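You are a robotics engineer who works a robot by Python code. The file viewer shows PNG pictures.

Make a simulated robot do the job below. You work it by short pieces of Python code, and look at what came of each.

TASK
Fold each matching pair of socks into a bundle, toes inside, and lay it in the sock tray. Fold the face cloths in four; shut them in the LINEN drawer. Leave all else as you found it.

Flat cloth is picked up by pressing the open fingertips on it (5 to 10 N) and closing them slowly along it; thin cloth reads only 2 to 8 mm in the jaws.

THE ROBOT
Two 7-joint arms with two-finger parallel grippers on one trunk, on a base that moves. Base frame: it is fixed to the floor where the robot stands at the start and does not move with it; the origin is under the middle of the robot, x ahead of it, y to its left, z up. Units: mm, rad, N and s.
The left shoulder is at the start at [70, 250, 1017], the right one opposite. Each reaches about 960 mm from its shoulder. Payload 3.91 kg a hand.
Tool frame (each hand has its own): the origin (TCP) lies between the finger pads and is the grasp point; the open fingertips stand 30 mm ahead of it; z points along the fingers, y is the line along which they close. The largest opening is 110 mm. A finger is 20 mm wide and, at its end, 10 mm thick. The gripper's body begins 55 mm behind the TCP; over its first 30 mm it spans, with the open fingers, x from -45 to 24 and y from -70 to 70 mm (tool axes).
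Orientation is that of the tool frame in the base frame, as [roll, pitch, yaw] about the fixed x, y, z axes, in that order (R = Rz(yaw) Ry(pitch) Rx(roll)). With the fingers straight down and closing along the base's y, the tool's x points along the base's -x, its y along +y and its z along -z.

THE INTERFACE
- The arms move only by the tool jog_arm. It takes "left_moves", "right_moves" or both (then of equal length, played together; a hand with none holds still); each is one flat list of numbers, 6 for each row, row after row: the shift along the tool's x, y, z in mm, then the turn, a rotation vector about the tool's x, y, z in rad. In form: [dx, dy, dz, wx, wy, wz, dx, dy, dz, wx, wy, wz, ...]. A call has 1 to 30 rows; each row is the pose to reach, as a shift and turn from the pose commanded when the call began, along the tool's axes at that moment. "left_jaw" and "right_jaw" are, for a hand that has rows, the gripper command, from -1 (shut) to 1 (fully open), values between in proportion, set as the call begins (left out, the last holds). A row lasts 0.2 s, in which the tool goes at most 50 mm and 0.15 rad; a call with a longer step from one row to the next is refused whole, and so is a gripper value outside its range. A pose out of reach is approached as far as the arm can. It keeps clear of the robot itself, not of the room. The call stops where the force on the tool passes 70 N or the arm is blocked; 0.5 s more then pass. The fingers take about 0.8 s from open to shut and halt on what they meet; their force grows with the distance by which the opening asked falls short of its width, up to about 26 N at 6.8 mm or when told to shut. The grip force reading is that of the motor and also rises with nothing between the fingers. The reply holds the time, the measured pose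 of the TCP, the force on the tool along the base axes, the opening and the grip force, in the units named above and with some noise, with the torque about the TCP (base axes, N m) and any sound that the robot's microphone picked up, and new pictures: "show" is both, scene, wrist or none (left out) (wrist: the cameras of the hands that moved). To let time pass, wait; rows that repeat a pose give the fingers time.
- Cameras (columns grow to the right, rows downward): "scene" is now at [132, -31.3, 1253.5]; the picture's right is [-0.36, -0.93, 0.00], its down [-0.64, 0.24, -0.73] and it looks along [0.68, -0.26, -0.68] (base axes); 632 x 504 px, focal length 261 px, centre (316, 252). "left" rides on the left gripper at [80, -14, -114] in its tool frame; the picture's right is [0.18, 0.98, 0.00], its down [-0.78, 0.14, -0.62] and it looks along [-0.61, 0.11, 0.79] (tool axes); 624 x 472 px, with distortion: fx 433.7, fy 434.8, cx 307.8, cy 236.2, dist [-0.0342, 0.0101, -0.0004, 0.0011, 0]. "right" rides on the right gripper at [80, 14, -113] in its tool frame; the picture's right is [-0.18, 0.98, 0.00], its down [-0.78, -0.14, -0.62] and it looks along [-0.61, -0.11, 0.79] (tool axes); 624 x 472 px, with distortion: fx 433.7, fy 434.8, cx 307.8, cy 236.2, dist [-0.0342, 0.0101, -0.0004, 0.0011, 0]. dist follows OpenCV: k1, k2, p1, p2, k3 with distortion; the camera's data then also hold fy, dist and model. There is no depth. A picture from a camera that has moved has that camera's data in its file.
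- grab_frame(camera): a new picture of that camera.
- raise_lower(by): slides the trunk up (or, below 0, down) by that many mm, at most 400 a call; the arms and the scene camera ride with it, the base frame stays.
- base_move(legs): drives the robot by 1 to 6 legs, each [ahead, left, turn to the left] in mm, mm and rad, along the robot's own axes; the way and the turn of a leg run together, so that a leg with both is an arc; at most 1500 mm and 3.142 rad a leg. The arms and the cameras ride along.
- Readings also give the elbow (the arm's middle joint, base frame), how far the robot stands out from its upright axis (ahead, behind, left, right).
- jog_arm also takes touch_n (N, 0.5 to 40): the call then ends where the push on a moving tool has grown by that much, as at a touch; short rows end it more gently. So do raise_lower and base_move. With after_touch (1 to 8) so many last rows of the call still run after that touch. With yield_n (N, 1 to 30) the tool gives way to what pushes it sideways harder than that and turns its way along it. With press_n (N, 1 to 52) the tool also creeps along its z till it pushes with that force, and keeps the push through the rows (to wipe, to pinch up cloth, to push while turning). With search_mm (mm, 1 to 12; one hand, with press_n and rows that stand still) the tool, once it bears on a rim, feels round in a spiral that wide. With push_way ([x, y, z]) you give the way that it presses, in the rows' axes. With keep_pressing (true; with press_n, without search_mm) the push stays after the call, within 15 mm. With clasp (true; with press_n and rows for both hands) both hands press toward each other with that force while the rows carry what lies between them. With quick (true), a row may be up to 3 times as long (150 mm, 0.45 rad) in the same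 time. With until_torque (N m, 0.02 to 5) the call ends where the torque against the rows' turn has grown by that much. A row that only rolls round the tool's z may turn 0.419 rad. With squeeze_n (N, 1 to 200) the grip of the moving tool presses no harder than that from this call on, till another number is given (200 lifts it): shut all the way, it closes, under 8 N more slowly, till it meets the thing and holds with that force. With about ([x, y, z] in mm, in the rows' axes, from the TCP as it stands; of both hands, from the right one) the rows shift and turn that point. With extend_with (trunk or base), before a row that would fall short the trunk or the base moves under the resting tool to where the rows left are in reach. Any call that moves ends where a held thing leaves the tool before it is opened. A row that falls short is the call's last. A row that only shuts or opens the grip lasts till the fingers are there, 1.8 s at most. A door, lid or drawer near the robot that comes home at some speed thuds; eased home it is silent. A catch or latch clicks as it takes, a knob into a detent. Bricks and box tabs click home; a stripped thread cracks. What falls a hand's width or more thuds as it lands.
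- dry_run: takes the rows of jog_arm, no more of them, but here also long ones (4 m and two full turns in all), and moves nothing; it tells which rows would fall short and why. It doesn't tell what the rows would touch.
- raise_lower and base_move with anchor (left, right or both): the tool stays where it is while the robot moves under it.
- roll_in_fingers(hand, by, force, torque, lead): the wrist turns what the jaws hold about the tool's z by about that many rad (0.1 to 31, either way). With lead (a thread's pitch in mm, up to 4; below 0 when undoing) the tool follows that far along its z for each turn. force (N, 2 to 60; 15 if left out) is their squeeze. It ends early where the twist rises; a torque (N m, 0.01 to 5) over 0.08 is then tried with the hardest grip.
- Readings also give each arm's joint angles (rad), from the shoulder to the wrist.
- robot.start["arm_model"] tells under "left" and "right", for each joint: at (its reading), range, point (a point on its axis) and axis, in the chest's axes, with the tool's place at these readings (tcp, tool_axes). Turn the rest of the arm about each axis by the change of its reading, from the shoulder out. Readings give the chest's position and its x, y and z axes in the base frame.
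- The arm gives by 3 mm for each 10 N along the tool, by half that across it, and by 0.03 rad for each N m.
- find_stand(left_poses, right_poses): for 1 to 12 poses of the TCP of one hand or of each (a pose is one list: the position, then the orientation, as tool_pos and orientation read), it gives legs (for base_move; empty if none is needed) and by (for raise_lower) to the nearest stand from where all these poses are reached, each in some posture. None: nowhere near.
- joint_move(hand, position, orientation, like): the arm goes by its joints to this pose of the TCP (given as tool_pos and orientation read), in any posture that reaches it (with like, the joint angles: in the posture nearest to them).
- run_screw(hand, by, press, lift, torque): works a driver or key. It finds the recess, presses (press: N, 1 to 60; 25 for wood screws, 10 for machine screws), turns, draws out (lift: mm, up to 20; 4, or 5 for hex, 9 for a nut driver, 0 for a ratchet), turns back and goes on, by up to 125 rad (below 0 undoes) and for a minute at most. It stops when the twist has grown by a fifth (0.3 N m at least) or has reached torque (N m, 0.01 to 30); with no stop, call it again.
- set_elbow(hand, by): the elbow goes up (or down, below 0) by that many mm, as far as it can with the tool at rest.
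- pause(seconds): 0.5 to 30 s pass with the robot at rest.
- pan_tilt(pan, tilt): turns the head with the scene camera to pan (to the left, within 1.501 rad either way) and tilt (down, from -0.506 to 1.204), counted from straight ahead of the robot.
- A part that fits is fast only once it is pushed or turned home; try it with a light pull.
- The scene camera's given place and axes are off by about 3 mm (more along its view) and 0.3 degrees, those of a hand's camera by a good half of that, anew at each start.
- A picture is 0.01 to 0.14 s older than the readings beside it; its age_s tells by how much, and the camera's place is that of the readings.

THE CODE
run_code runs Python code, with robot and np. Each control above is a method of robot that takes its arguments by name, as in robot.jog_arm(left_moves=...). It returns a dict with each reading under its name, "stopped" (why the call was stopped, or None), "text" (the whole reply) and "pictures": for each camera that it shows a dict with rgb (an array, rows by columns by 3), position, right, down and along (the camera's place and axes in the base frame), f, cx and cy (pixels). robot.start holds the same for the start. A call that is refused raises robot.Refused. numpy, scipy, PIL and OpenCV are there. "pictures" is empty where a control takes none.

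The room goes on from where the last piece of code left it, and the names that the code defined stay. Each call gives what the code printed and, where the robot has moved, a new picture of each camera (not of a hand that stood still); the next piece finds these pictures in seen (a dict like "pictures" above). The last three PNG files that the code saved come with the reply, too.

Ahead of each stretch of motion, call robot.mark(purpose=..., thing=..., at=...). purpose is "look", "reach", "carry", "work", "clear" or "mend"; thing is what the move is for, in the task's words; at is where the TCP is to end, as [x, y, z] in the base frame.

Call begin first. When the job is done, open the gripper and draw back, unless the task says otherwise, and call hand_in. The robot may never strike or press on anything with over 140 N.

Request:
begin()

```text
The code runs in /workdir/runs/start0.
time_s: 0.0
left_tool_pos: [501.8, 20.1, 929.7]
left_orientation: [-3.141, 0.0, -3.14]
left_wrist_force: [0.0, 0.0, 0.0]
left_moment: [0.0, 0.0, 0.0]
left_finger_gap: 110.1
left_gripper_force: 0.1
left_joint angles: [1.724, 0.394, -1.47, 1.85, 1.747, -1.682, 1.475]
left_elbow: [442.1, 385.1, 1076.1]
right_tool_pos: [455.0, -356.4, 894.5]
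right_orientation: [-3.142, 0.003, -3.14]
right_wrist_force: [0.0, 0.0, 0.0]
right_moment: [0.0, 0.0, 0.0]
right_finger_gap: 110.1
right_gripper_force: 0.1
right_joint angles: [1.682, 1.276, -1.491, 2.155, 1.695, -1.703, 0.887]
right_elbow: [204.0, -627.0, 1033.8]
trunk travel left (down, up): [-452.0, 488.0]
robot x, y, heading: [-4.0, -1.0, -0.001]
stands out: [540.0, 290.0, 450.0, 700.0]
chest position: [3.5, -1.5, 1016.5]
chest axes: [[1.0, 0.0, -0.0035], [0.0, 1.0, 0.0013], [0.0035, -0.0013, 1.0]]
head pan, tilt: [-0.367, 0.745]
at 0 s; pictures: scene, right, left
```

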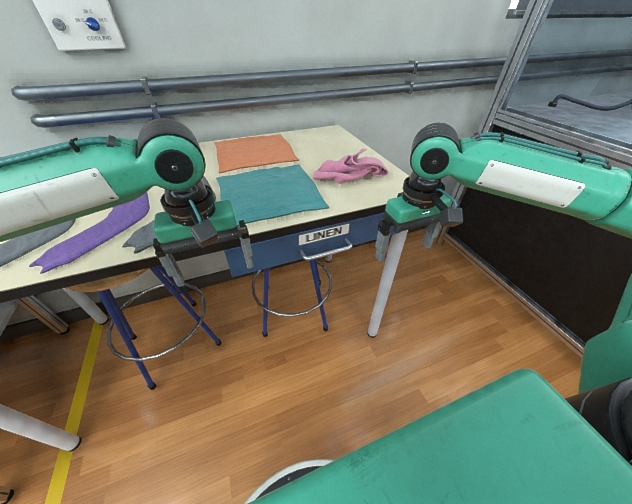

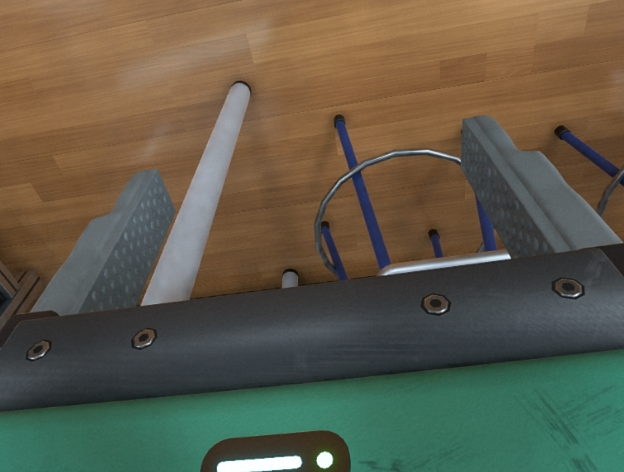

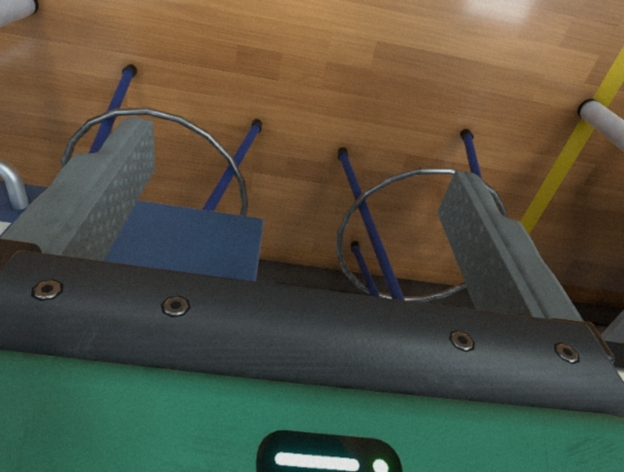

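```python
import numpy as np, cv2, json
from PIL import Image
print(robot.start.keys())
for k,v in robot.start.items():
    if k not in ('pictures','text'): print(k, v)
p=robot.start['pictures']['scene']
print({k:v for k,v in p.items() if k!='rgb'})
P={}
P['s0']=p
def save(p,name,scale=2,crop=None):
    im=p['rgb'] if isinstance(p,dict) else p
    if crop: im=im[crop[1]:crop[3],crop[0]:crop[2]]
    im=cv2.resize(im,None,fx=scale,fy=scale,interpolation=cv2.INTER_CUBIC)
    Image.fromarray(im).save(name)
robot.mark(purpose="look",thing="table with socks and cloths",at=[501.8,20.1,929.7])
r=robot.pan_tilt(pan=0.45,tilt=0.6)
P['s1']=r['pictures']['scene']
save(P['s0'],'s0.png');save(P['s1'],'s1.png')
print(r['text'])
```

```text
dict_keys(['stopped', 'text', 'time_s', 'left_tool_pos', 'left_orientation', 'left_wrist_force', 'left_moment', 'left_finger_gap', 'left_gripper_force', 'left_joint angles', 'left_elbow', 'right_tool_pos', 'right_orientation', 'right_wrist_force', 'right_moment', 'right_finger_gap', 'right_gripper_force', 'right_joint angles', 'right_elbow', 'trunk travel left (down, up)', 'robot x, y, heading', 'stands out', 'chest position', 'chest axes', 'head pan, tilt', 'pictures', 'arm_model'])
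stopped None
time_s 0.0
left_tool_pos [501.8, 20.1, 929.7]
left_orientation [-3.141, 0.0, -3.14]
left_wrist_force [0.0, 0.0, 0.0]
left_moment [0.0, 0.0, 0.0]
left_finger_gap 110.1
left_gripper_force 0.1
left_joint angles [1.724, 0.394, -1.47, 1.85, 1.747, -1.682, 1.475]
left_elbow [442.1, 385.1, 1076.1]
right_tool_pos [455.0, -356.4, 894.5]
right_orientation [-3.142, 0.003, -3.14]
right_wrist_force [0.0, 0.0, 0.0]
right_moment [0.0, 0.0, 0.0]
right_finger_gap 110.1
right_gripper_force 0.1
right_joint angles [1.682, 1.276, -1.491, 2.155, 1.695, -1.703, 0.887]
right_elbow [204.0, -627.0, 1033.8]
trunk travel left (down, up) [-452.0, 488.0]
robot x, y, heading [-4.0, -1.0, -0.001]
stands out [540.0, 290.0, 450.0, 700.0]
chest position [3.5, -1.5, 1016.5]
chest axes [[1.0, 0.0, -0.0035], [0.0, 1.0, 0.0013], [0.0035, -0.0013, 1.0]]
head pan, tilt [-0.367, 0.745]
arm_model {'left': {'at': [1.72404, 0.39392, -1.46974, 1.84987, 1.74777, -1.6818, 1.4748], 'range': [[-1.15192, 2.96706], [-0.40143, 2.56563], [-2.56563, 2.56563], [0.03491, 2.51327], [-2.86234, 2.86234], [-2.00713, 2.00713], [-3.00197, 3.00197]], 'point': [[66.4, 175.7, 0.3], [66.4, 251.3, 0.2], [175.9, 297.4, 17.5], [438.5, 386.5, 60.9], [469.4, 271.8, 78.1], [493.6, 23.0, 107.0], [494.1, 22.8, 52.0]], 'axis': [[0.0, -1.0, 0.0013], [-0.1561, 0.0013, 0.9877], [-0.9121, -0.384, -0.1437], [0.1936, -0.0944, -0.9765], [-0.0963, 0.9887, -0.1146], [-0.9952, -0.0978, -0.0076], [-0.0079, 0.0031, 1.0]], 'slides': [False, False, False, False, False, False, False], 'tcp': [495.1, 22.4, -83.0], 'tool_axes': [[-1.0, -0.002, -0.0079], [-0.0019, 1.0, -0.0032], [0.0079, -0.0031, -1.0]]}, 'right': {'at': [1.6818, 1.27618, -1.49016, 2.15478, 1.69489, -1.70431, 0.8868], 'range': [[-1.15192, 2.96706], [-0.40143, 2.56563], [-2.56563, 2.56563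], [0.03491, 2.51327], [-2.86234, 2.86234], [-2.00713, 2.00713], [-3.00197, 3.00197]], 'point': [[66.4, -173.1, 0.8], [66.4, -248.7, 0.9], [101.0, -363.5, 5.0], [200.6, -625.7, 18.4], [289.6, -547.4, 37.4], [446.5, -353.8, 72.3], [447.2, -353.9, 17.3]], 'axis': [[0.0, -1.0, 0.0013], [0.1142, -0.0013, -0.9935], [0.2885, -0.9569, 0.0344], [-0.1904, -0.0221, 0.9815], [0.6238, 0.7692, 0.1384], [0.7758, -0.6309, 0.0102], [0.0113, -0.0022, -0.9999]], 'slides': [False, False, False, False, False, False, False], 'tcp': [448.7, -354.3, -117.7], 'tool_axes': [[-0.9999, -0.0012, -0.0113], [-0.0011, 1.0, -0.0023], [0.0113, -0.0022, -0.9999]]}}
{'position': array([ 132. ,  -31.3, 1253.5]), 'right': array([-3.578e-01, -9.338e-01,  1.000e-04]), 'down': array([-0.6356,  0.2434, -0.7326]), 'along': array([ 0.6841, -0.2622, -0.6806]), 'f': 261.4, 'cx': 316.0, 'cy': 252.0, 'age_s': 0.025}
time_s: 1.5
left_tool_pos: [502.2, 20.4, 929.9]
left_orientation: [-3.141, 0.0, -3.14]
left_wrist_force: [0.0, 0.3, 0.0]
left_moment: [-0.04, 0.0, 0.0]
left_finger_gap: 110.1
left_gripper_force: 0.0
left_joint angles: [1.724, 0.394, -1.47, 1.848, 1.749, -1.682, 1.473]
left_elbow: [441.9, 385.0, 1077.1]
right_tool_pos: [455.1, -357.0, 894.4]
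right_orientation: [3.14, 0.003, -3.14]
right_wrist_force: [0.2, -0.1, -0.1]
right_moment: [0.02, 0.03, 0.0]
right_finger_gap: 110.1
right_gripper_force: 0.0
right_joint angles: [1.681, 1.278, -1.491, 2.154, 1.696, -1.703, 0.885]
right_elbow: [204.0, -627.0, 1032.9]
trunk travel left (down, up): [-452.0, 488.0]
robot x, y, heading: [-4.0, -1.0, -0.001]
stands out: [550.0, 290.0, 450.0, 700.0]
chest position: [3.5, -1.5, 1016.5]
chest axes: [[1.0, 0.0, -0.0035], [0.0, 1.0, 0.0012], [0.0035, -0.0012, 1.0]]
head pan, tilt: [0.449, 0.602]
at 2 s; pictures: scene, s0.png, s1.png
```

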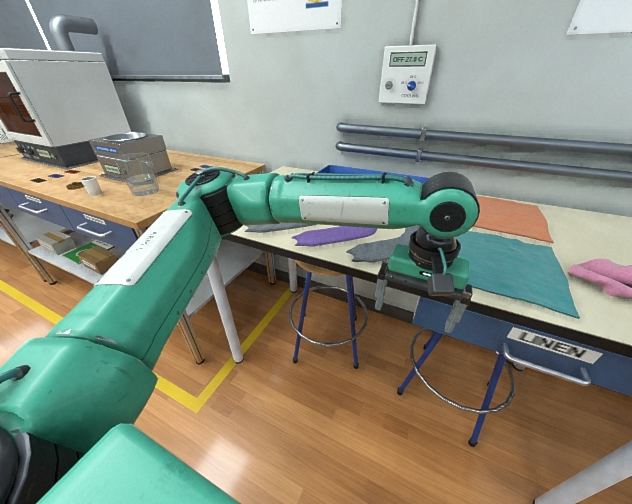

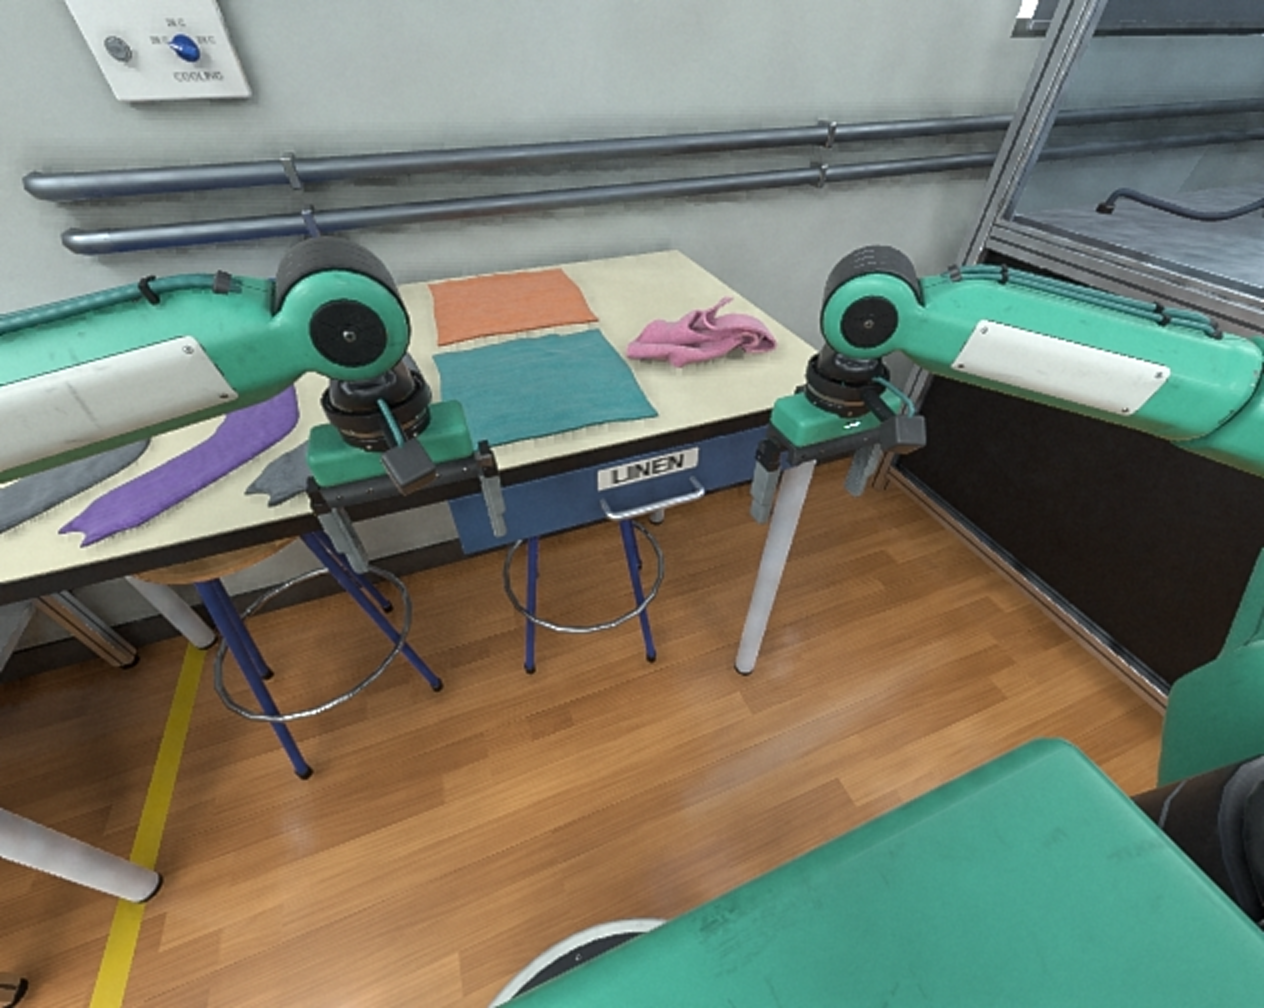

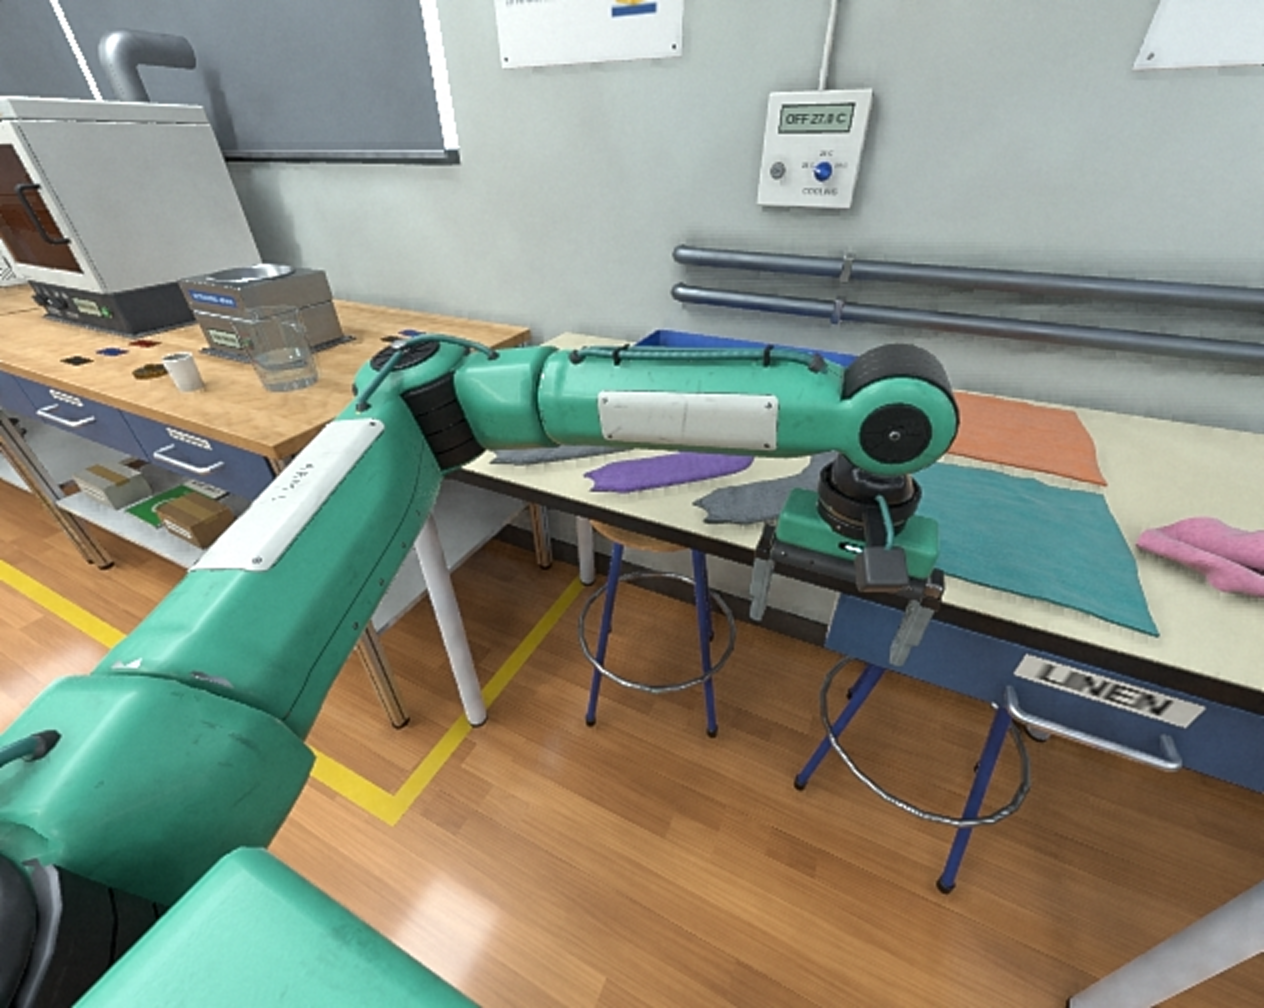

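```python
from scipy.spatial.transform import Rotation as Rot
def K_(p):
    return np.array([[p['f'],0,p['cx']],[0,p.get('fy',p['f']),p['cy']],[0,0,1.]])
def ray(p,u,v):
    if 'dist' in p and p['dist'] is not None:
        x,y=cv2.undistortPoints(np.array([[[u,v]]],float),K_(p),np.array(p['dist'],float))[0,0]
    else:
        x=(u-p['cx'])/p['f']; y=(v-p['cy'])/p['f']
    d=np.array(p['along'])+x*np.array(p['right'])+y*np.array(p['down'])
    return np.array(p['position'],float), d/np.linalg.norm(d)
def onz(p,u,v,z):
    o,d=ray(p,u,v); return o+d*(z-o[2])/d[2]
def onx(p,u,v,x):
    o,d=ray(p,u,v); return o+d*(x-o[0])/d[0]
def proj(p,X):
    X=np.atleast_2d(np.array(X,float))-np.array(p['position'])
    c=np.stack([X@np.array(p['right']),X@np.array(p['down']),X@np.array(p['along'])],1)
    x=c[:,0]/c[:,2]; y=c[:,1]/c[:,2]
    if 'dist' in p and p['dist'] is not None:
        k1,k2,p1,p2,k3=p['dist']; r2=x*x+y*y; rr=1+k1*r2+k2*r2*r2+k3*r2**3
        x,y=x*rr+2*p1*x*y+p2*(r2+2*x*x), y*rr+p1*(r2+2*y*y)+2*p2*x*y
    return np.stack([x*p['f']+p['cx'],y*p.get('fy',p['f'])+p['cy']],1)
def tri(obs):
    A=np.zeros((3,3));b=np.zeros(3);rs=[]
    for p,u,v in obs:
        o,d=ray(p,u,v);M=np.eye(3)-np.outer(d,d);A+=M;b+=M@o;rs.append((o,M))
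    X=np.linalg.solve(A,b)
    return X,[round(float(np.linalg.norm(M@(X-o))),1) for o,M in rs]
np.set_printoptions(precision=1,suppress=True)
P['l0']=robot.start['pictures']['left'];P['r0']=robot.start['pictures']['right']
print({k:v for k,v in P['l0'].items() if k!='rgb'})
print(P['s1']['position'])
print('leg RF',onz(P['s0'],372.5,334,0), onz(P['r0'],240,89,0))
print('leg LF',onz(P['s0'],76,444,0), onz(P['s1'],238,360,0), onz(P['l0'],586,109,0))
print('leg LB',onz(P['s0'],102,322,0), onz(P['s1'],294,290,0))
print('leg RB',onz(P['s0'],329,260,0), onz(P['r0'],290,274,0))
print('drawer bottom left',tri([(P['s0'],231.5,277.5),(P['s1'],412.5,324),(P['l0'],263,219)]))
for z in (700,720,750,780,800):
    print(z,onz(P['s0'],0,291,z),onz(P['s0'],250,235,z),onz(P['s0'],385,204,z),onz(P['s0'],337,125,z),onz(P['s1'],283,166,z))
save(P['s0'],'a.png',5,(190,110,420,290))
```

```text
{'position': array([ 422.3,    6.2, 1042.7]), 'right': array([-0.2,  1. , -0. ]), 'down': array([0.8, 0.1, 0.6]), 'along': array([ 0.6,  0.1, -0.8]), 'f': 433.7, 'cx': 307.8, 'cy': 236.2, 'fy': 434.8, 'dist': array([-0.,  0., -0.,  0.,  0.]), 'model': 'radial', 'age_s': 0.026}
[ 134.    36.8 1265.8]
leg RF [ 692.9 -565.1    0. ] [ 697.3 -560.3    0. ]
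leg LF [693.3 764.7   0. ] [690.  770.7   0. ] [701.6 764.9   0. ]
leg LB [1285.4  779.9    0. ] [1291.6  770.7    0. ]
leg RB [1285.4 -568.3    0. ] [1296.8 -564.4    0. ]
drawer bottom left (array([654.8,   9.8, 721.6]), [3.9, 1.8, 3.3])
700 [847.9 601.3 700. ] [845.3 -68.3 700. ] [ 848.  -592.2  700. ] [1775.7 -807.8  700. ] [1757.9 1088.1  700. ]
720 [822.  578.5 720. ] [819.6 -66.9 720. ] [ 822.1 -572.   720. ] [1716.4 -779.8  720. ] [1700.5 1050.9  720. ]
750 [783.2 544.2 750. ] [780.9 -64.9 750. ] [ 783.3 -541.6  750. ] [1627.3 -737.7  750. ] [1614.4  995.2  750. ]
780 [744.4 509.9 780. ] [742.2 -62.9 780. ] [ 744.5 -511.2  780. ] [1538.2 -695.6  780. ] [1528.3  939.4  780. ]
800 [718.6 487.  800. ] [716.5 -61.6 800. ] [ 718.6 -490.9  800. ] [1478.8 -667.5  800. ] [1470.9  902.3  800. ]
at 2 s; pictures: a.png
```

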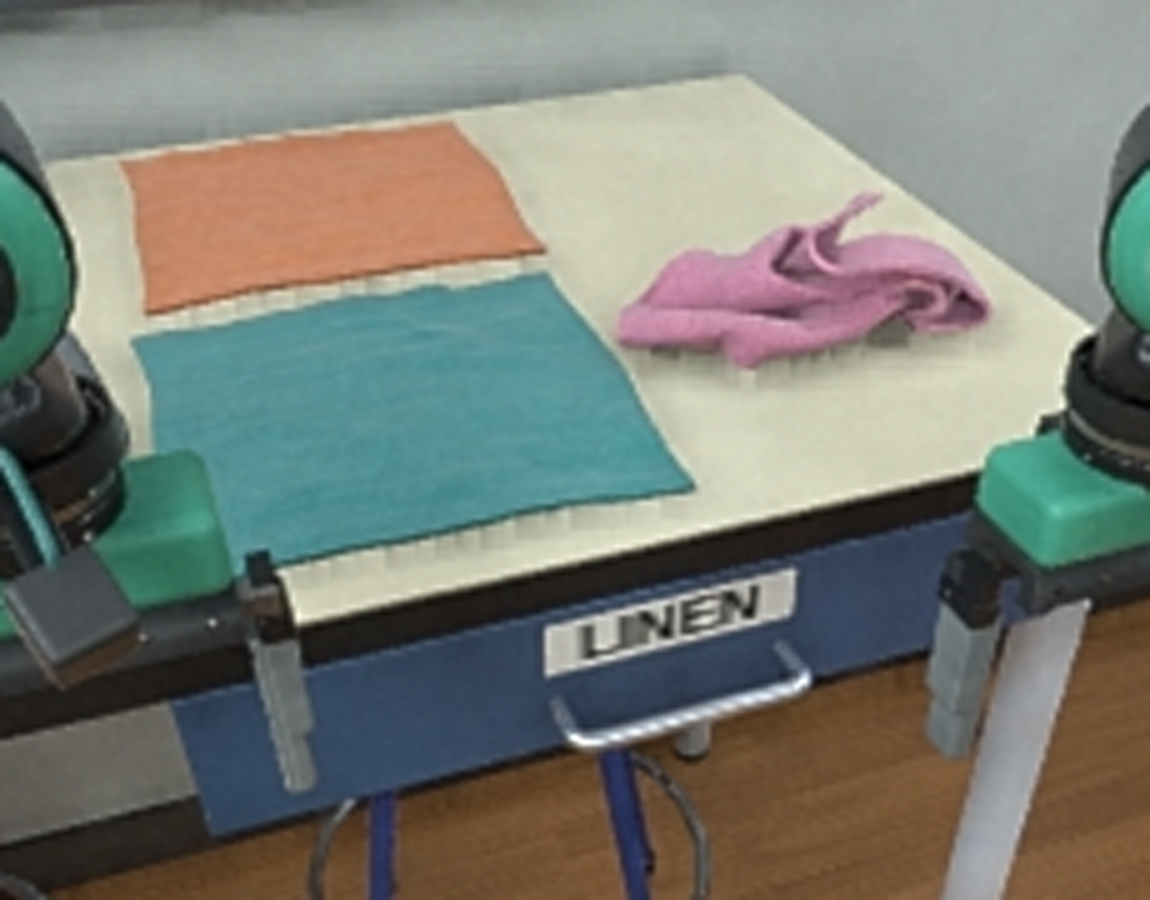

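```python
robot.mark(purpose="look",thing="socks, face cloths and sock tray on the table",at=[502,20,930])
r=robot.raise_lower(by=300,anchor='both')
print(r['text'])
P['s2']=robot.grab_frame(camera='scene')['pictures']['scene']
save(P['s2'],'a.png',2)
```

```text
time_s: 6.5
left_tool_pos: [501.5, 20.0, 928.4]
left_orientation: [3.14, 0.002, -3.139]
left_wrist_force: [0.0, 0.3, -0.3]
left_moment: [-0.03, 0.01, 0.0]
left_finger_gap: 110.1
left_gripper_force: 0.0
left_joint angles: [1.319, 0.363, -1.785, 1.758, 1.271, -1.325, 1.461]
left_elbow: [437.8, 373.8, 1216.0]
right_tool_pos: [455.1, -356.6, 893.7]
right_orientation: [3.138, 0.003, -3.138]
right_wrist_force: [-0.2, 0.0, -0.2]
right_moment: [0.01, -0.02, 0.0]
right_finger_gap: 110.1
right_gripper_force: 0.0
right_joint angles: [1.215, 1.161, -1.796, 1.981, 1.189, -1.129, 0.918]
right_elbow: [234.0, -608.9, 1249.0]
trunk travel left (down, up): [-752.0, 188.0]
robot x, y, heading: [-4.0, -1.0, -0.001]
stands out: [540.0, 290.0, 440.0, 690.0]
chest position: [4.6, -1.6, 1314.6]
chest axes: [[1.0, 0.0, -0.0036], [0.0, 1.0, 0.0012], [0.0036, -0.0012, 1.0]]
head pan, tilt: [0.45, 0.602]
at 6 s; pictures: scene, a.png
```

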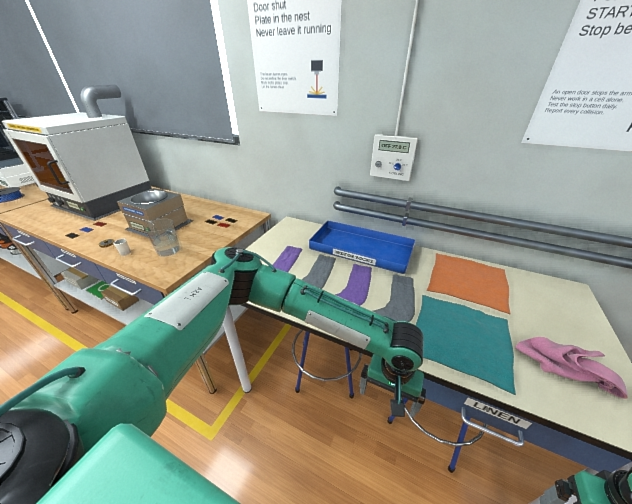

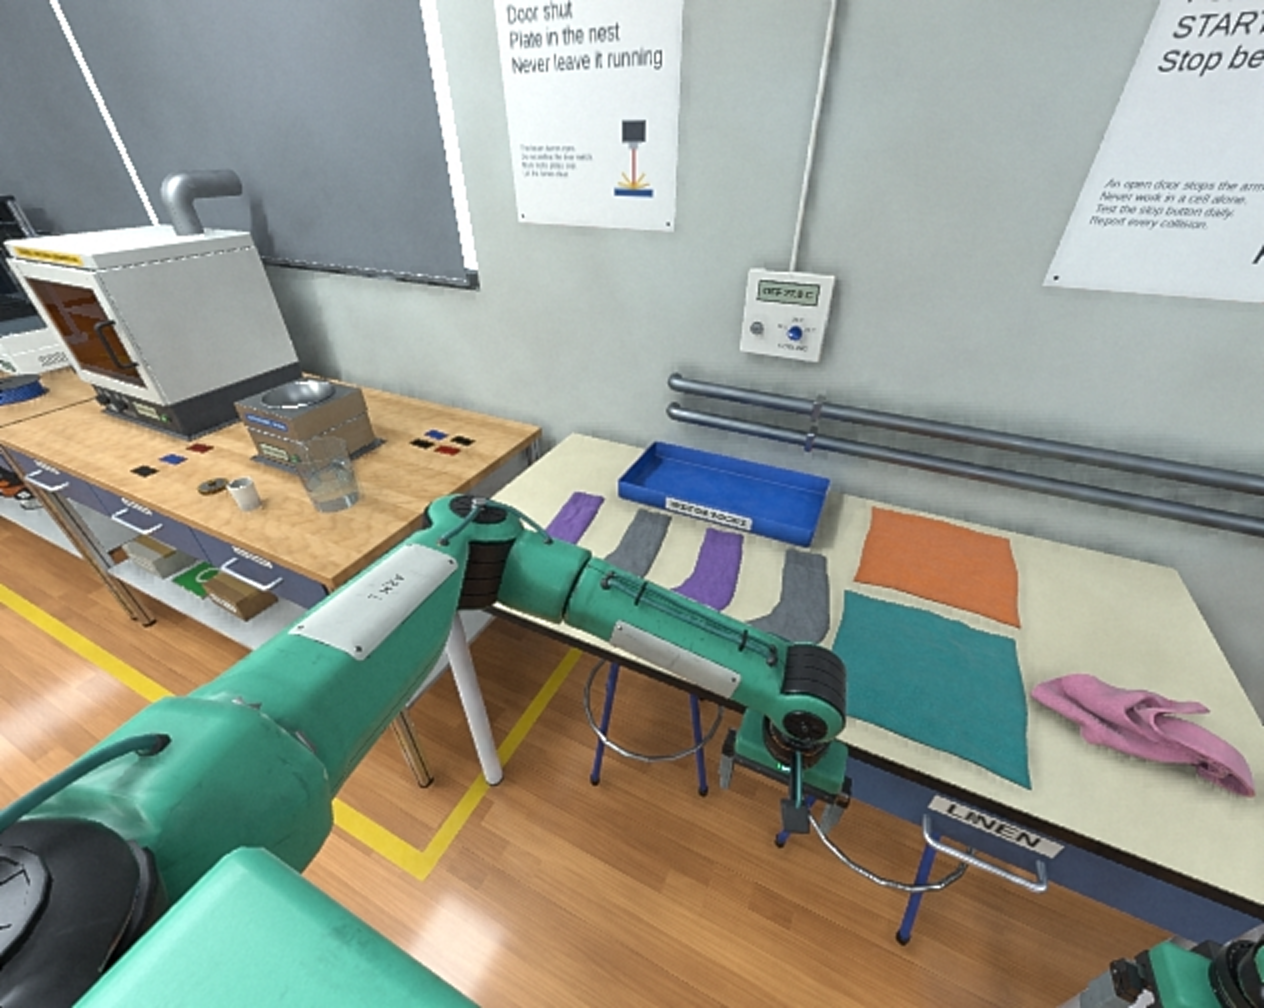

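```python
print('teal FR',tri([(P['s0'],328.8,207.6),(P['s1'],579.5,317.5),(P['s2'],515,394)]))
print('orange FR',tri([(P['s0'],299,160),(P['s1'],553,242),(P['s2'],510,313.5)]))
print('orange FL',tri([(P['s0'],219.4,172.5),(P['s2'],427,290)]))
print('table BL',tri([(P['s1'],283,166),(P['s2'],286.5,216.5)]))
print('table BR',tri([(P['s0'],338,125),(P['s2'],589,284)]))
def ortho(p,z,xr=(600,1380),yr=(-650,850),s=1.0,grid=100,name=None):
    # picture: up = +x, left = +y
    xs=np.arange(xr[1],xr[0],-1/s); ys=np.arange(yr[1],yr[0],-1/s)
    Y,X=np.meshgrid(ys,xs)
    pts=np.stack([X.ravel(),Y.ravel(),np.full(X.size,z)],1)
    uv=proj(p,pts).astype(np.float32)
    dep=(pts-np.array(p['position']))@np.array(p['along'])
    uv[dep<10]=-100
    im=cv2.remap(p['rgb'],uv[:,0].reshape(X.shape),uv[:,1].reshape(X.shape),cv2.INTER_CUBIC)
    if grid:
        im=im.copy(); ov=im.copy()
        for x in range(int(np.ceil(xr[0]/grid)*grid),int(xr[1]),grid):
            v=int(round((xr[1]-x)*s)); cv2.line(ov,(0,v),(im.shape[1],v),(255,255,255),1)
        for y in range(int(np.ceil(yr[0]/grid)*grid),int(yr[1]),grid):
            u=int(round((yr[1]-y)*s)); cv2.line(ov,(u,0),(u,im.shape[0]),(255,255,255),1)
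        im=cv2.addWeighted(im,0.65,ov,0.35,0)
        for x in range(int(np.ceil(xr[0]/grid)*grid),int(xr[1]),grid):
            v=int(round((xr[1]-x)*s)); cv2.putText(im,str(x),(2,v-2),0,0.4,(255,0,0),1,cv2.LINE_AA)
        for y in range(int(np.ceil(yr[0]/grid)*grid),int(yr[1]),grid):
            u=int(round((yr[1]-y)*s)); cv2.putText(im,str(y),(u+2,12),0,0.4,(255,0,0),1,cv2.LINE_AA)
    if name: Image.fromarray(im).save(name)
    return im
ortho(P['s2'],850,name='a.png');ortho(P['s0'],850,name='b.png')
save(P['s2'],'c.png',5,(260,210,440,330))
for uv in [(152,387),(218,343),(265,334),(326,330)]: print('stool foot',onz(P['s0'],*uv,0))
```

```text
teal FR (array([ 684.4, -282.1,  857.8]), [1.9, 1.3, 0.6])
orange FR (array([1005.2, -301.8,  857.8]), [1.4, 0.6, 1.1])
orange FL (array([1006.4,  -24. ,  857.1]), [0.4, 0.4])
table BL (array([1320.4,  805.1,  852.4]), [0.3, 0.3])
table BR (array([1344.7, -613.6,  845. ]), [3.8, 3.8])
stool foot [818.9 500.6   0. ]
stool foot [931.7 200.    0. ]
stool foot [895.5 -36.3   0. ]
stool foot [ 802.2 -345.4    0. ]
at 6 s; pictures: a.png, b.png, c.png
```

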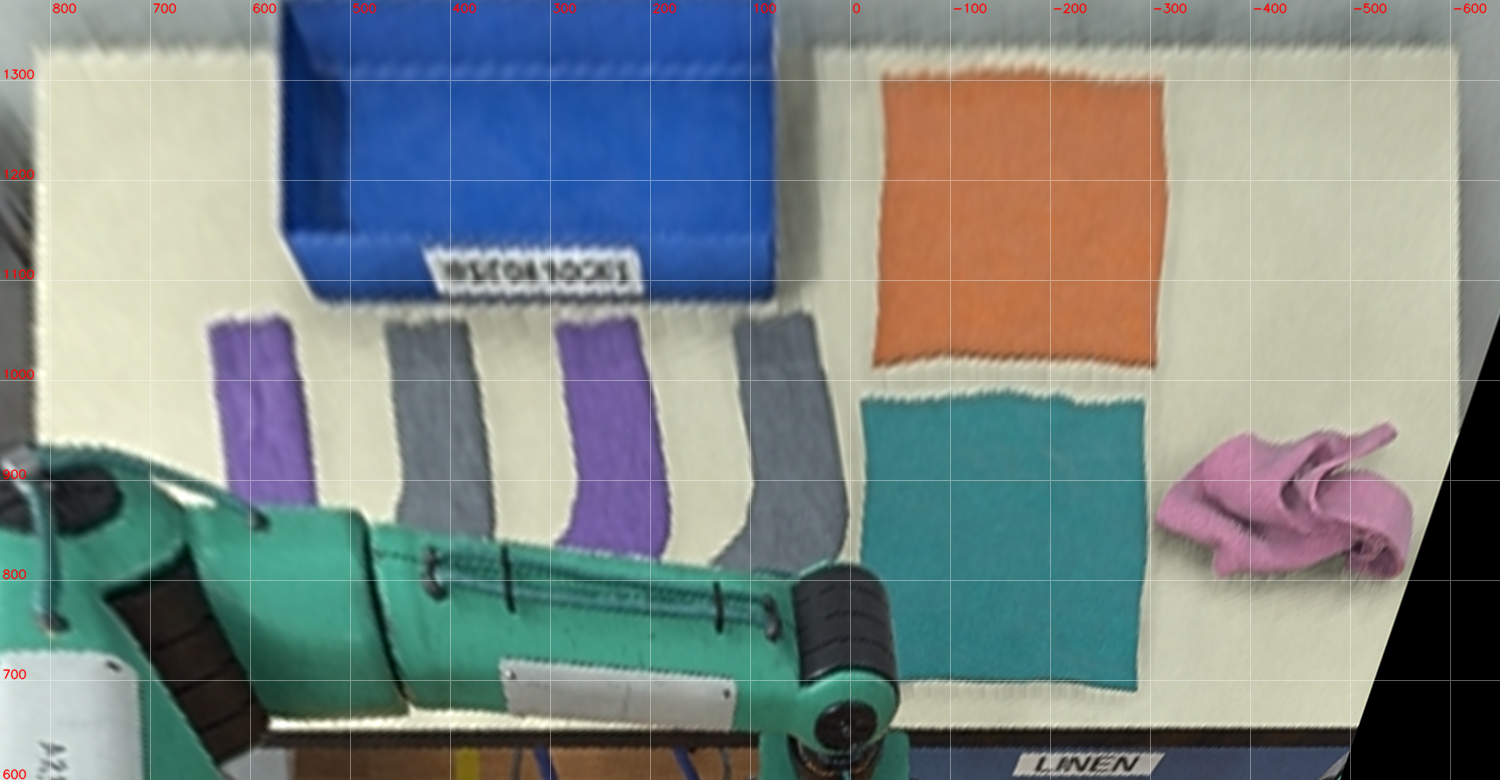

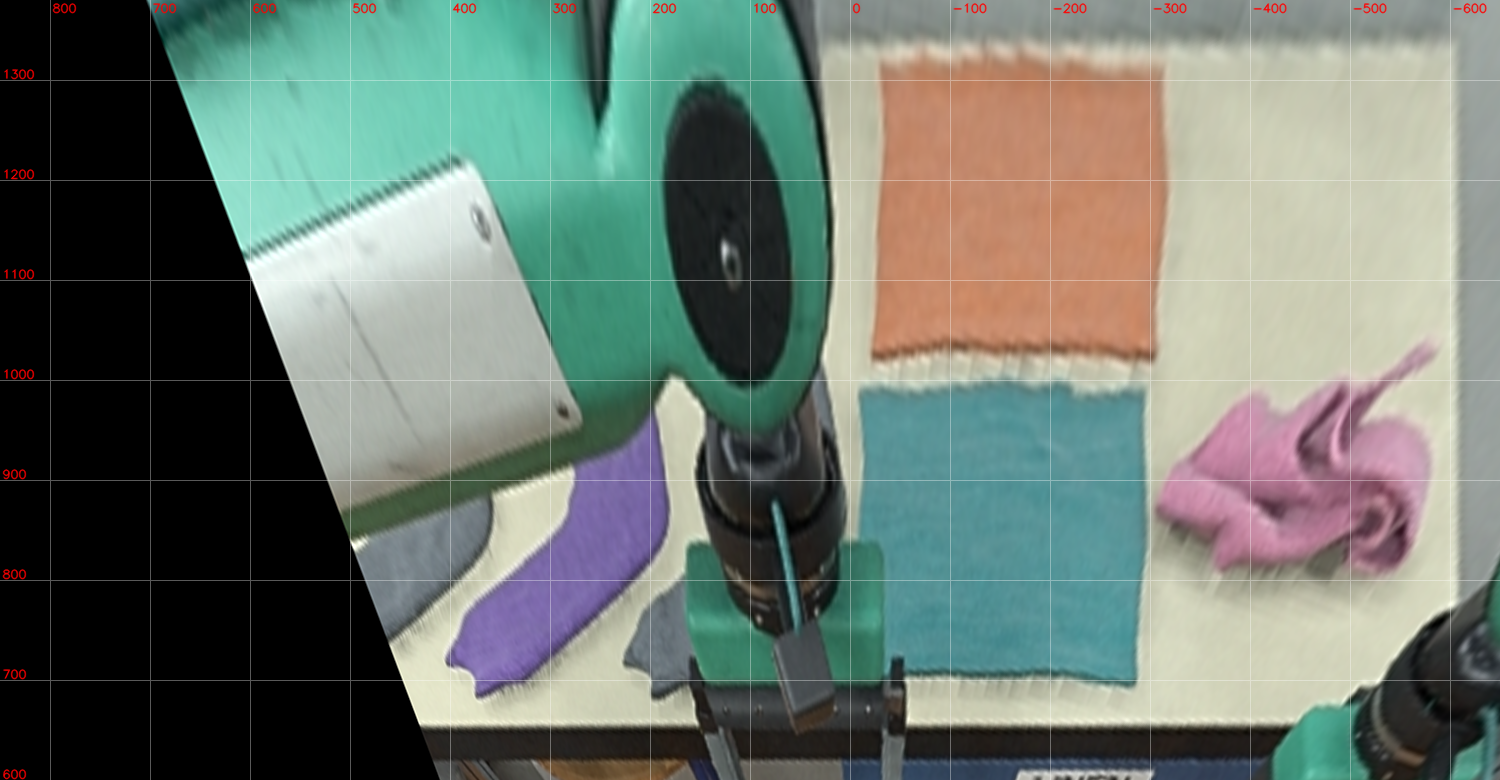

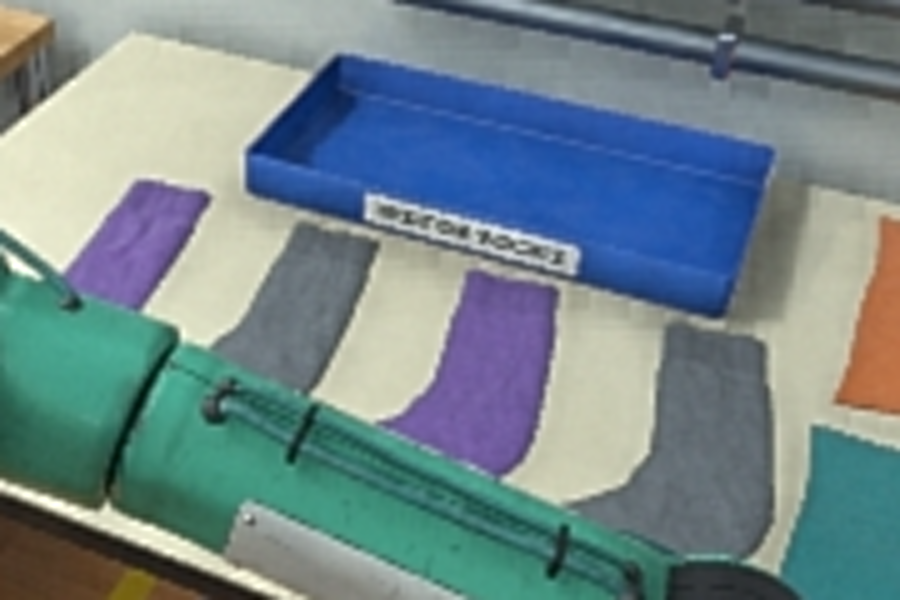

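```python
from scipy.spatial.transform import Slerp
from scipy.interpolate import PchipInterpolator, CubicSpline
ZT=852.
R0=np.diag([-1.,1.,-1.])
def Rd(psi=0,lean=0,lean_dir=0):
    """fingers down, turned by psi (deg) about z; fingertips leaning by lean (deg) toward the heading lean_dir (deg)"""
    R=Rot.from_euler('z',psi,degrees=True).as_matrix()@R0
    if lean:
        a=np.radians(lean_dir); ax=np.array([np.sin(a),-np.cos(a),0])
        R=Rot.from_rotvec(ax*np.radians(lean)).as_matrix()@R
    return R
S={'r':r}
def upd(r):
    S['r']=r; return r
def cur(h):
    r=S['r']; return np.array(r[h+'_tool_pos'],float),Rot.from_euler('xyz',r[h+'_orientation']).as_matrix()
def tip(h):
    p,R=cur(h); return p+30*R[:,2]
def eul(R): return [float(a) for a in Rot.from_matrix(R).as_euler('xyz')]
def rel(h,poses):
    p0,Q=cur(h); out=[]
    for p,R in poses:
        out+=list(Q.T@(np.array(p)-p0))+list(Rot.from_matrix(Q.T@R).as_rotvec())
    return [float(x) for x in out]
def curve(h,wps,ts=None):
    """smooth curve from the present pose through waypoints [(pos,R)]"""
    p0,Q=cur(h); ps=[p0]+[np.array(w[0],float) for w in wps]; Rs=[Q]
    for w in wps: Rs.append(w[1] if w[1] is not None else Rs[-1])
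    if ts is None:
        d=[max(np.linalg.norm(ps[i+1]-ps[i]),300*Rot.from_matrix(Rs[i].T@Rs[i+1]).magnitude(),1e-3) for i in range(len(wps))]
        t=np.r_[0,np.cumsum(d)]/np.sum(d)
    else: t=np.r_[0,ts]
    t[-1]=1
    f=PchipInterpolator(t,np.array(ps)); sl=Slerp(t,Rot.from_matrix(np.array(Rs)))
    return lambda s:(f(s),sl(min(max(s,0),1)).as_matrix())
def sample(fs,v=40,w=0.13,ease=(1,1)):
    ss=np.linspace(0,1,201); cost=np.zeros(200)
    for f in fs:
        ps=[f(s) for s in ss]
        c=np.array([max(np.linalg.norm(ps[i+1][0]-ps[i][0])/v,Rot.from_matrix(ps[i][1].T@ps[i+1][1]).magnitude()/w) for i in range(200)])
        cost=np.maximum(cost,c)
    cum=np.r_[0,np.cumsum(cost+1e-9)]; L=cum[-1]
    head=[0.4,0.75] if ease[0] else []; tail=[0.75,0.45,0.2] if ease[1] else []
    m=max(0,int(np.ceil(L-sum(head)-sum(tail))))
    st=np.array(head+[1]*m+tail if (head or tail or m) else [1],float); st*=L/st.sum()
    return np.interp(np.cumsum(st),cum,ss)
def brief(r,hs=('left','right')):
    print('t',r['time_s'],'stopped',r['stopped'],*[f"{k}={r[k]}" for k in r if 'sound' in k or 'heard' in k])
    for h in hs:
        print(' ',h,r[h+'_tool_pos'],r[h+'_orientation'],'F',r[h+'_wrist_force'],'gap',r[h+'_finger_gap'],'gf',r[h+'_gripper_force'],'elb',r[h+'_elbow'])
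    known=set(robot.start.keys())
    for line in r['text'].split('\n'):
        if line.split(':')[0] not in known and line.strip(): print('  >',line)
def jaw(mm): return float(np.clip(mm/55.-1,-1,1))
def go(left=None,right=None,lj=None,rj=None,v=40,w=0.13,ts=None,dry=False,ease=(1,1),hold=0,quiet=False,**kw):
    fs={}
    for h,x in (('left',left),('right',right)):
        if x is not None: fs[h]=x if callable(x) else curve(h,x,ts)
    ss=list(sample(list(fs.values()),v,w,ease))+[1.0]*hold
    chunks=[ss] if len(ss)<=30 else [list(c) for c in np.array_split(ss,int(np.ceil(len(ss)/30)))]
    if dry:
        s2=ss if len(ss)<=30 else [ss[int(i)] for i in np.linspace(0,len(ss)-1,30)]
        a={h+'_moves':rel(h,[f(s) for s in s2]) for h,f in fs.items()}
        d=robot.dry_run(**a); print(len(ss),'rows; dry:',d['text']); return d
    for c in chunks:
        a={h+'_moves':rel(h,[f(s) for s in c]) for h,f in fs.items()}
        if lj is not None: a['left_jaw']=jaw(lj)
        if rj is not None: a['right_jaw']=jaw(rj)
        r=upd(robot.jog_arm(**a,**kw))
        if r['stopped']: break
    if not quiet: brief(r,tuple(fs))
    return r
def snap(c='scene'):
    return robot.grab_frame(camera=c)['pictures'][c]
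# base outline from the first picture
for z in (200,250,300,350,400):
    print(z,[round(float(np.hypot(*(onz(P['s0'],u,v,z)[:2]-[-4,-1])))) for u,v in [(247,502),(265,479),(290,465),(320,460)]])
for z in (850,900): print('bench corner',onz(P['s2'],167,292,z),onz(P['s2'],271,214,z))
print('bench leg',onz(P['s2'],213,392,0))
print('tray top FL, FR',[onz(P['s2'],u,v,910) for u,v in [(309.3,241),(407,263),(414.6,239.8),(328,221)]],'bottom',onz(P['s2'],310,248.5,852),onz(P['s2'],405,273,852))
go(left=[((400,290,1040),Rd(0))],right=[((450,-350,1040),Rd(0))],dry=True)
```

```text
200 [299, 307, 302, 297]
250 [290, 298, 295, 290]
300 [281, 290, 287, 282]
350 [272, 281, 279, 275]
400 [263, 272, 271, 267]
bench corner [561.5 895.9 850. ] [1312.3  910.4  850. ]
bench corner [531.7 835.7 900. ] [1229.8  849.2  900. ]
bench leg [591.5 939.6   0. ]
tray top FL, FR [array([1054.1,  516.5,  910. ]), array([1076.3,   74.2,  910. ]), array([1277.1,   73.9,  910. ]), array([1274.,  517.,  910.])] bottom [1076.   524.9  852. ] [1083.4   72.7  852. ]
11 rows; dry: every row is in reach
at 6 s; pictures: scene
```

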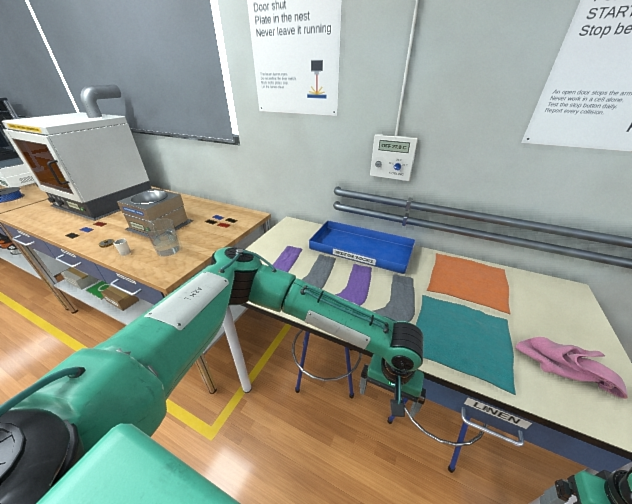

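```python
robot.mark(purpose="reach",thing="socks",at=[790,720,1040])
go(left=[((400,290,1040),Rd(0))],right=[((450,-350,1040),Rd(0))])
r=upd(robot.base_move(legs=[[394,430,0]])); print(r['text'])
r=upd(robot.pan_tilt(pan=0.0,tilt=0.98))
P['s3']=r['pictures']['scene']
ortho(P['s3'],855,yr=(-100,850),s=1.3,name='a.png')
save(P['s3'],'b.png',2)
```

```text
t 9.8 stopped None
  left [398.9, 292.4, 1042.1] [-3.141, 0.002, -3.14] F [-0.2, -0.2, -0.3] gap 110.1 gf 0.0 elb [229.9, 617.0, 1301.0]
  right [448.4, -348.8, 1042.0] [3.14, 0.003, -3.14] F [0.2, 0.0, 0.2] gap 110.1 gf 0.1 elb [206.1, -626.1, 1292.9]
  > left joints allow a turn about the tool's z of: [4.189, -1.745]
  > right joints allow a turn about the tool's z of: [2.094, -3.84]
time_s: 13.7
left_tool_pos: [778.6, 727.8, 1042.0]
left_orientation: [3.14, 0.002, -3.126]
left_wrist_force: [-0.1, 0.3, 0.1]
left_moment: [-0.02, -0.02, 0.0]
left_finger_gap: 110.1
left_gripper_force: 0.0
left_joint angles: [1.497, 1.206, -1.772, 2.34, 1.358, -1.396, 1.157]
left_elbow: [606.1, 1051.1, 1301.0]
right_tool_pos: [835.5, 88.9, 1042.0]
right_orientation: [-3.135, 0.0, -3.137]
right_wrist_force: [-0.2, 0.1, 0.0]
right_moment: [-0.02, -0.03, 0.0]
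right_finger_gap: 110.1
right_gripper_force: 0.1
right_joint angles: [1.408, 1.262, -1.635, 2.169, 1.398, -1.422, 0.929]
right_elbow: [599.1, -191.0, 1293.2]
trunk travel left (down, up): [-752.0, 188.0]
robot x, y, heading: [382.4, 433.1, 0.011]
stands out: [500.0, 290.0, 690.0, 700.0]
chest position: [386.8, 430.8, 1316.9]
chest axes: [[0.9999, 0.0123, -0.0027], [-0.0123, 0.9999, 0.0002], [0.0027, -0.0001, 1.0]]
head pan, tilt: [0.45, 0.602]
at 15 s; pictures: scene, right, left, a.png, b.png
```

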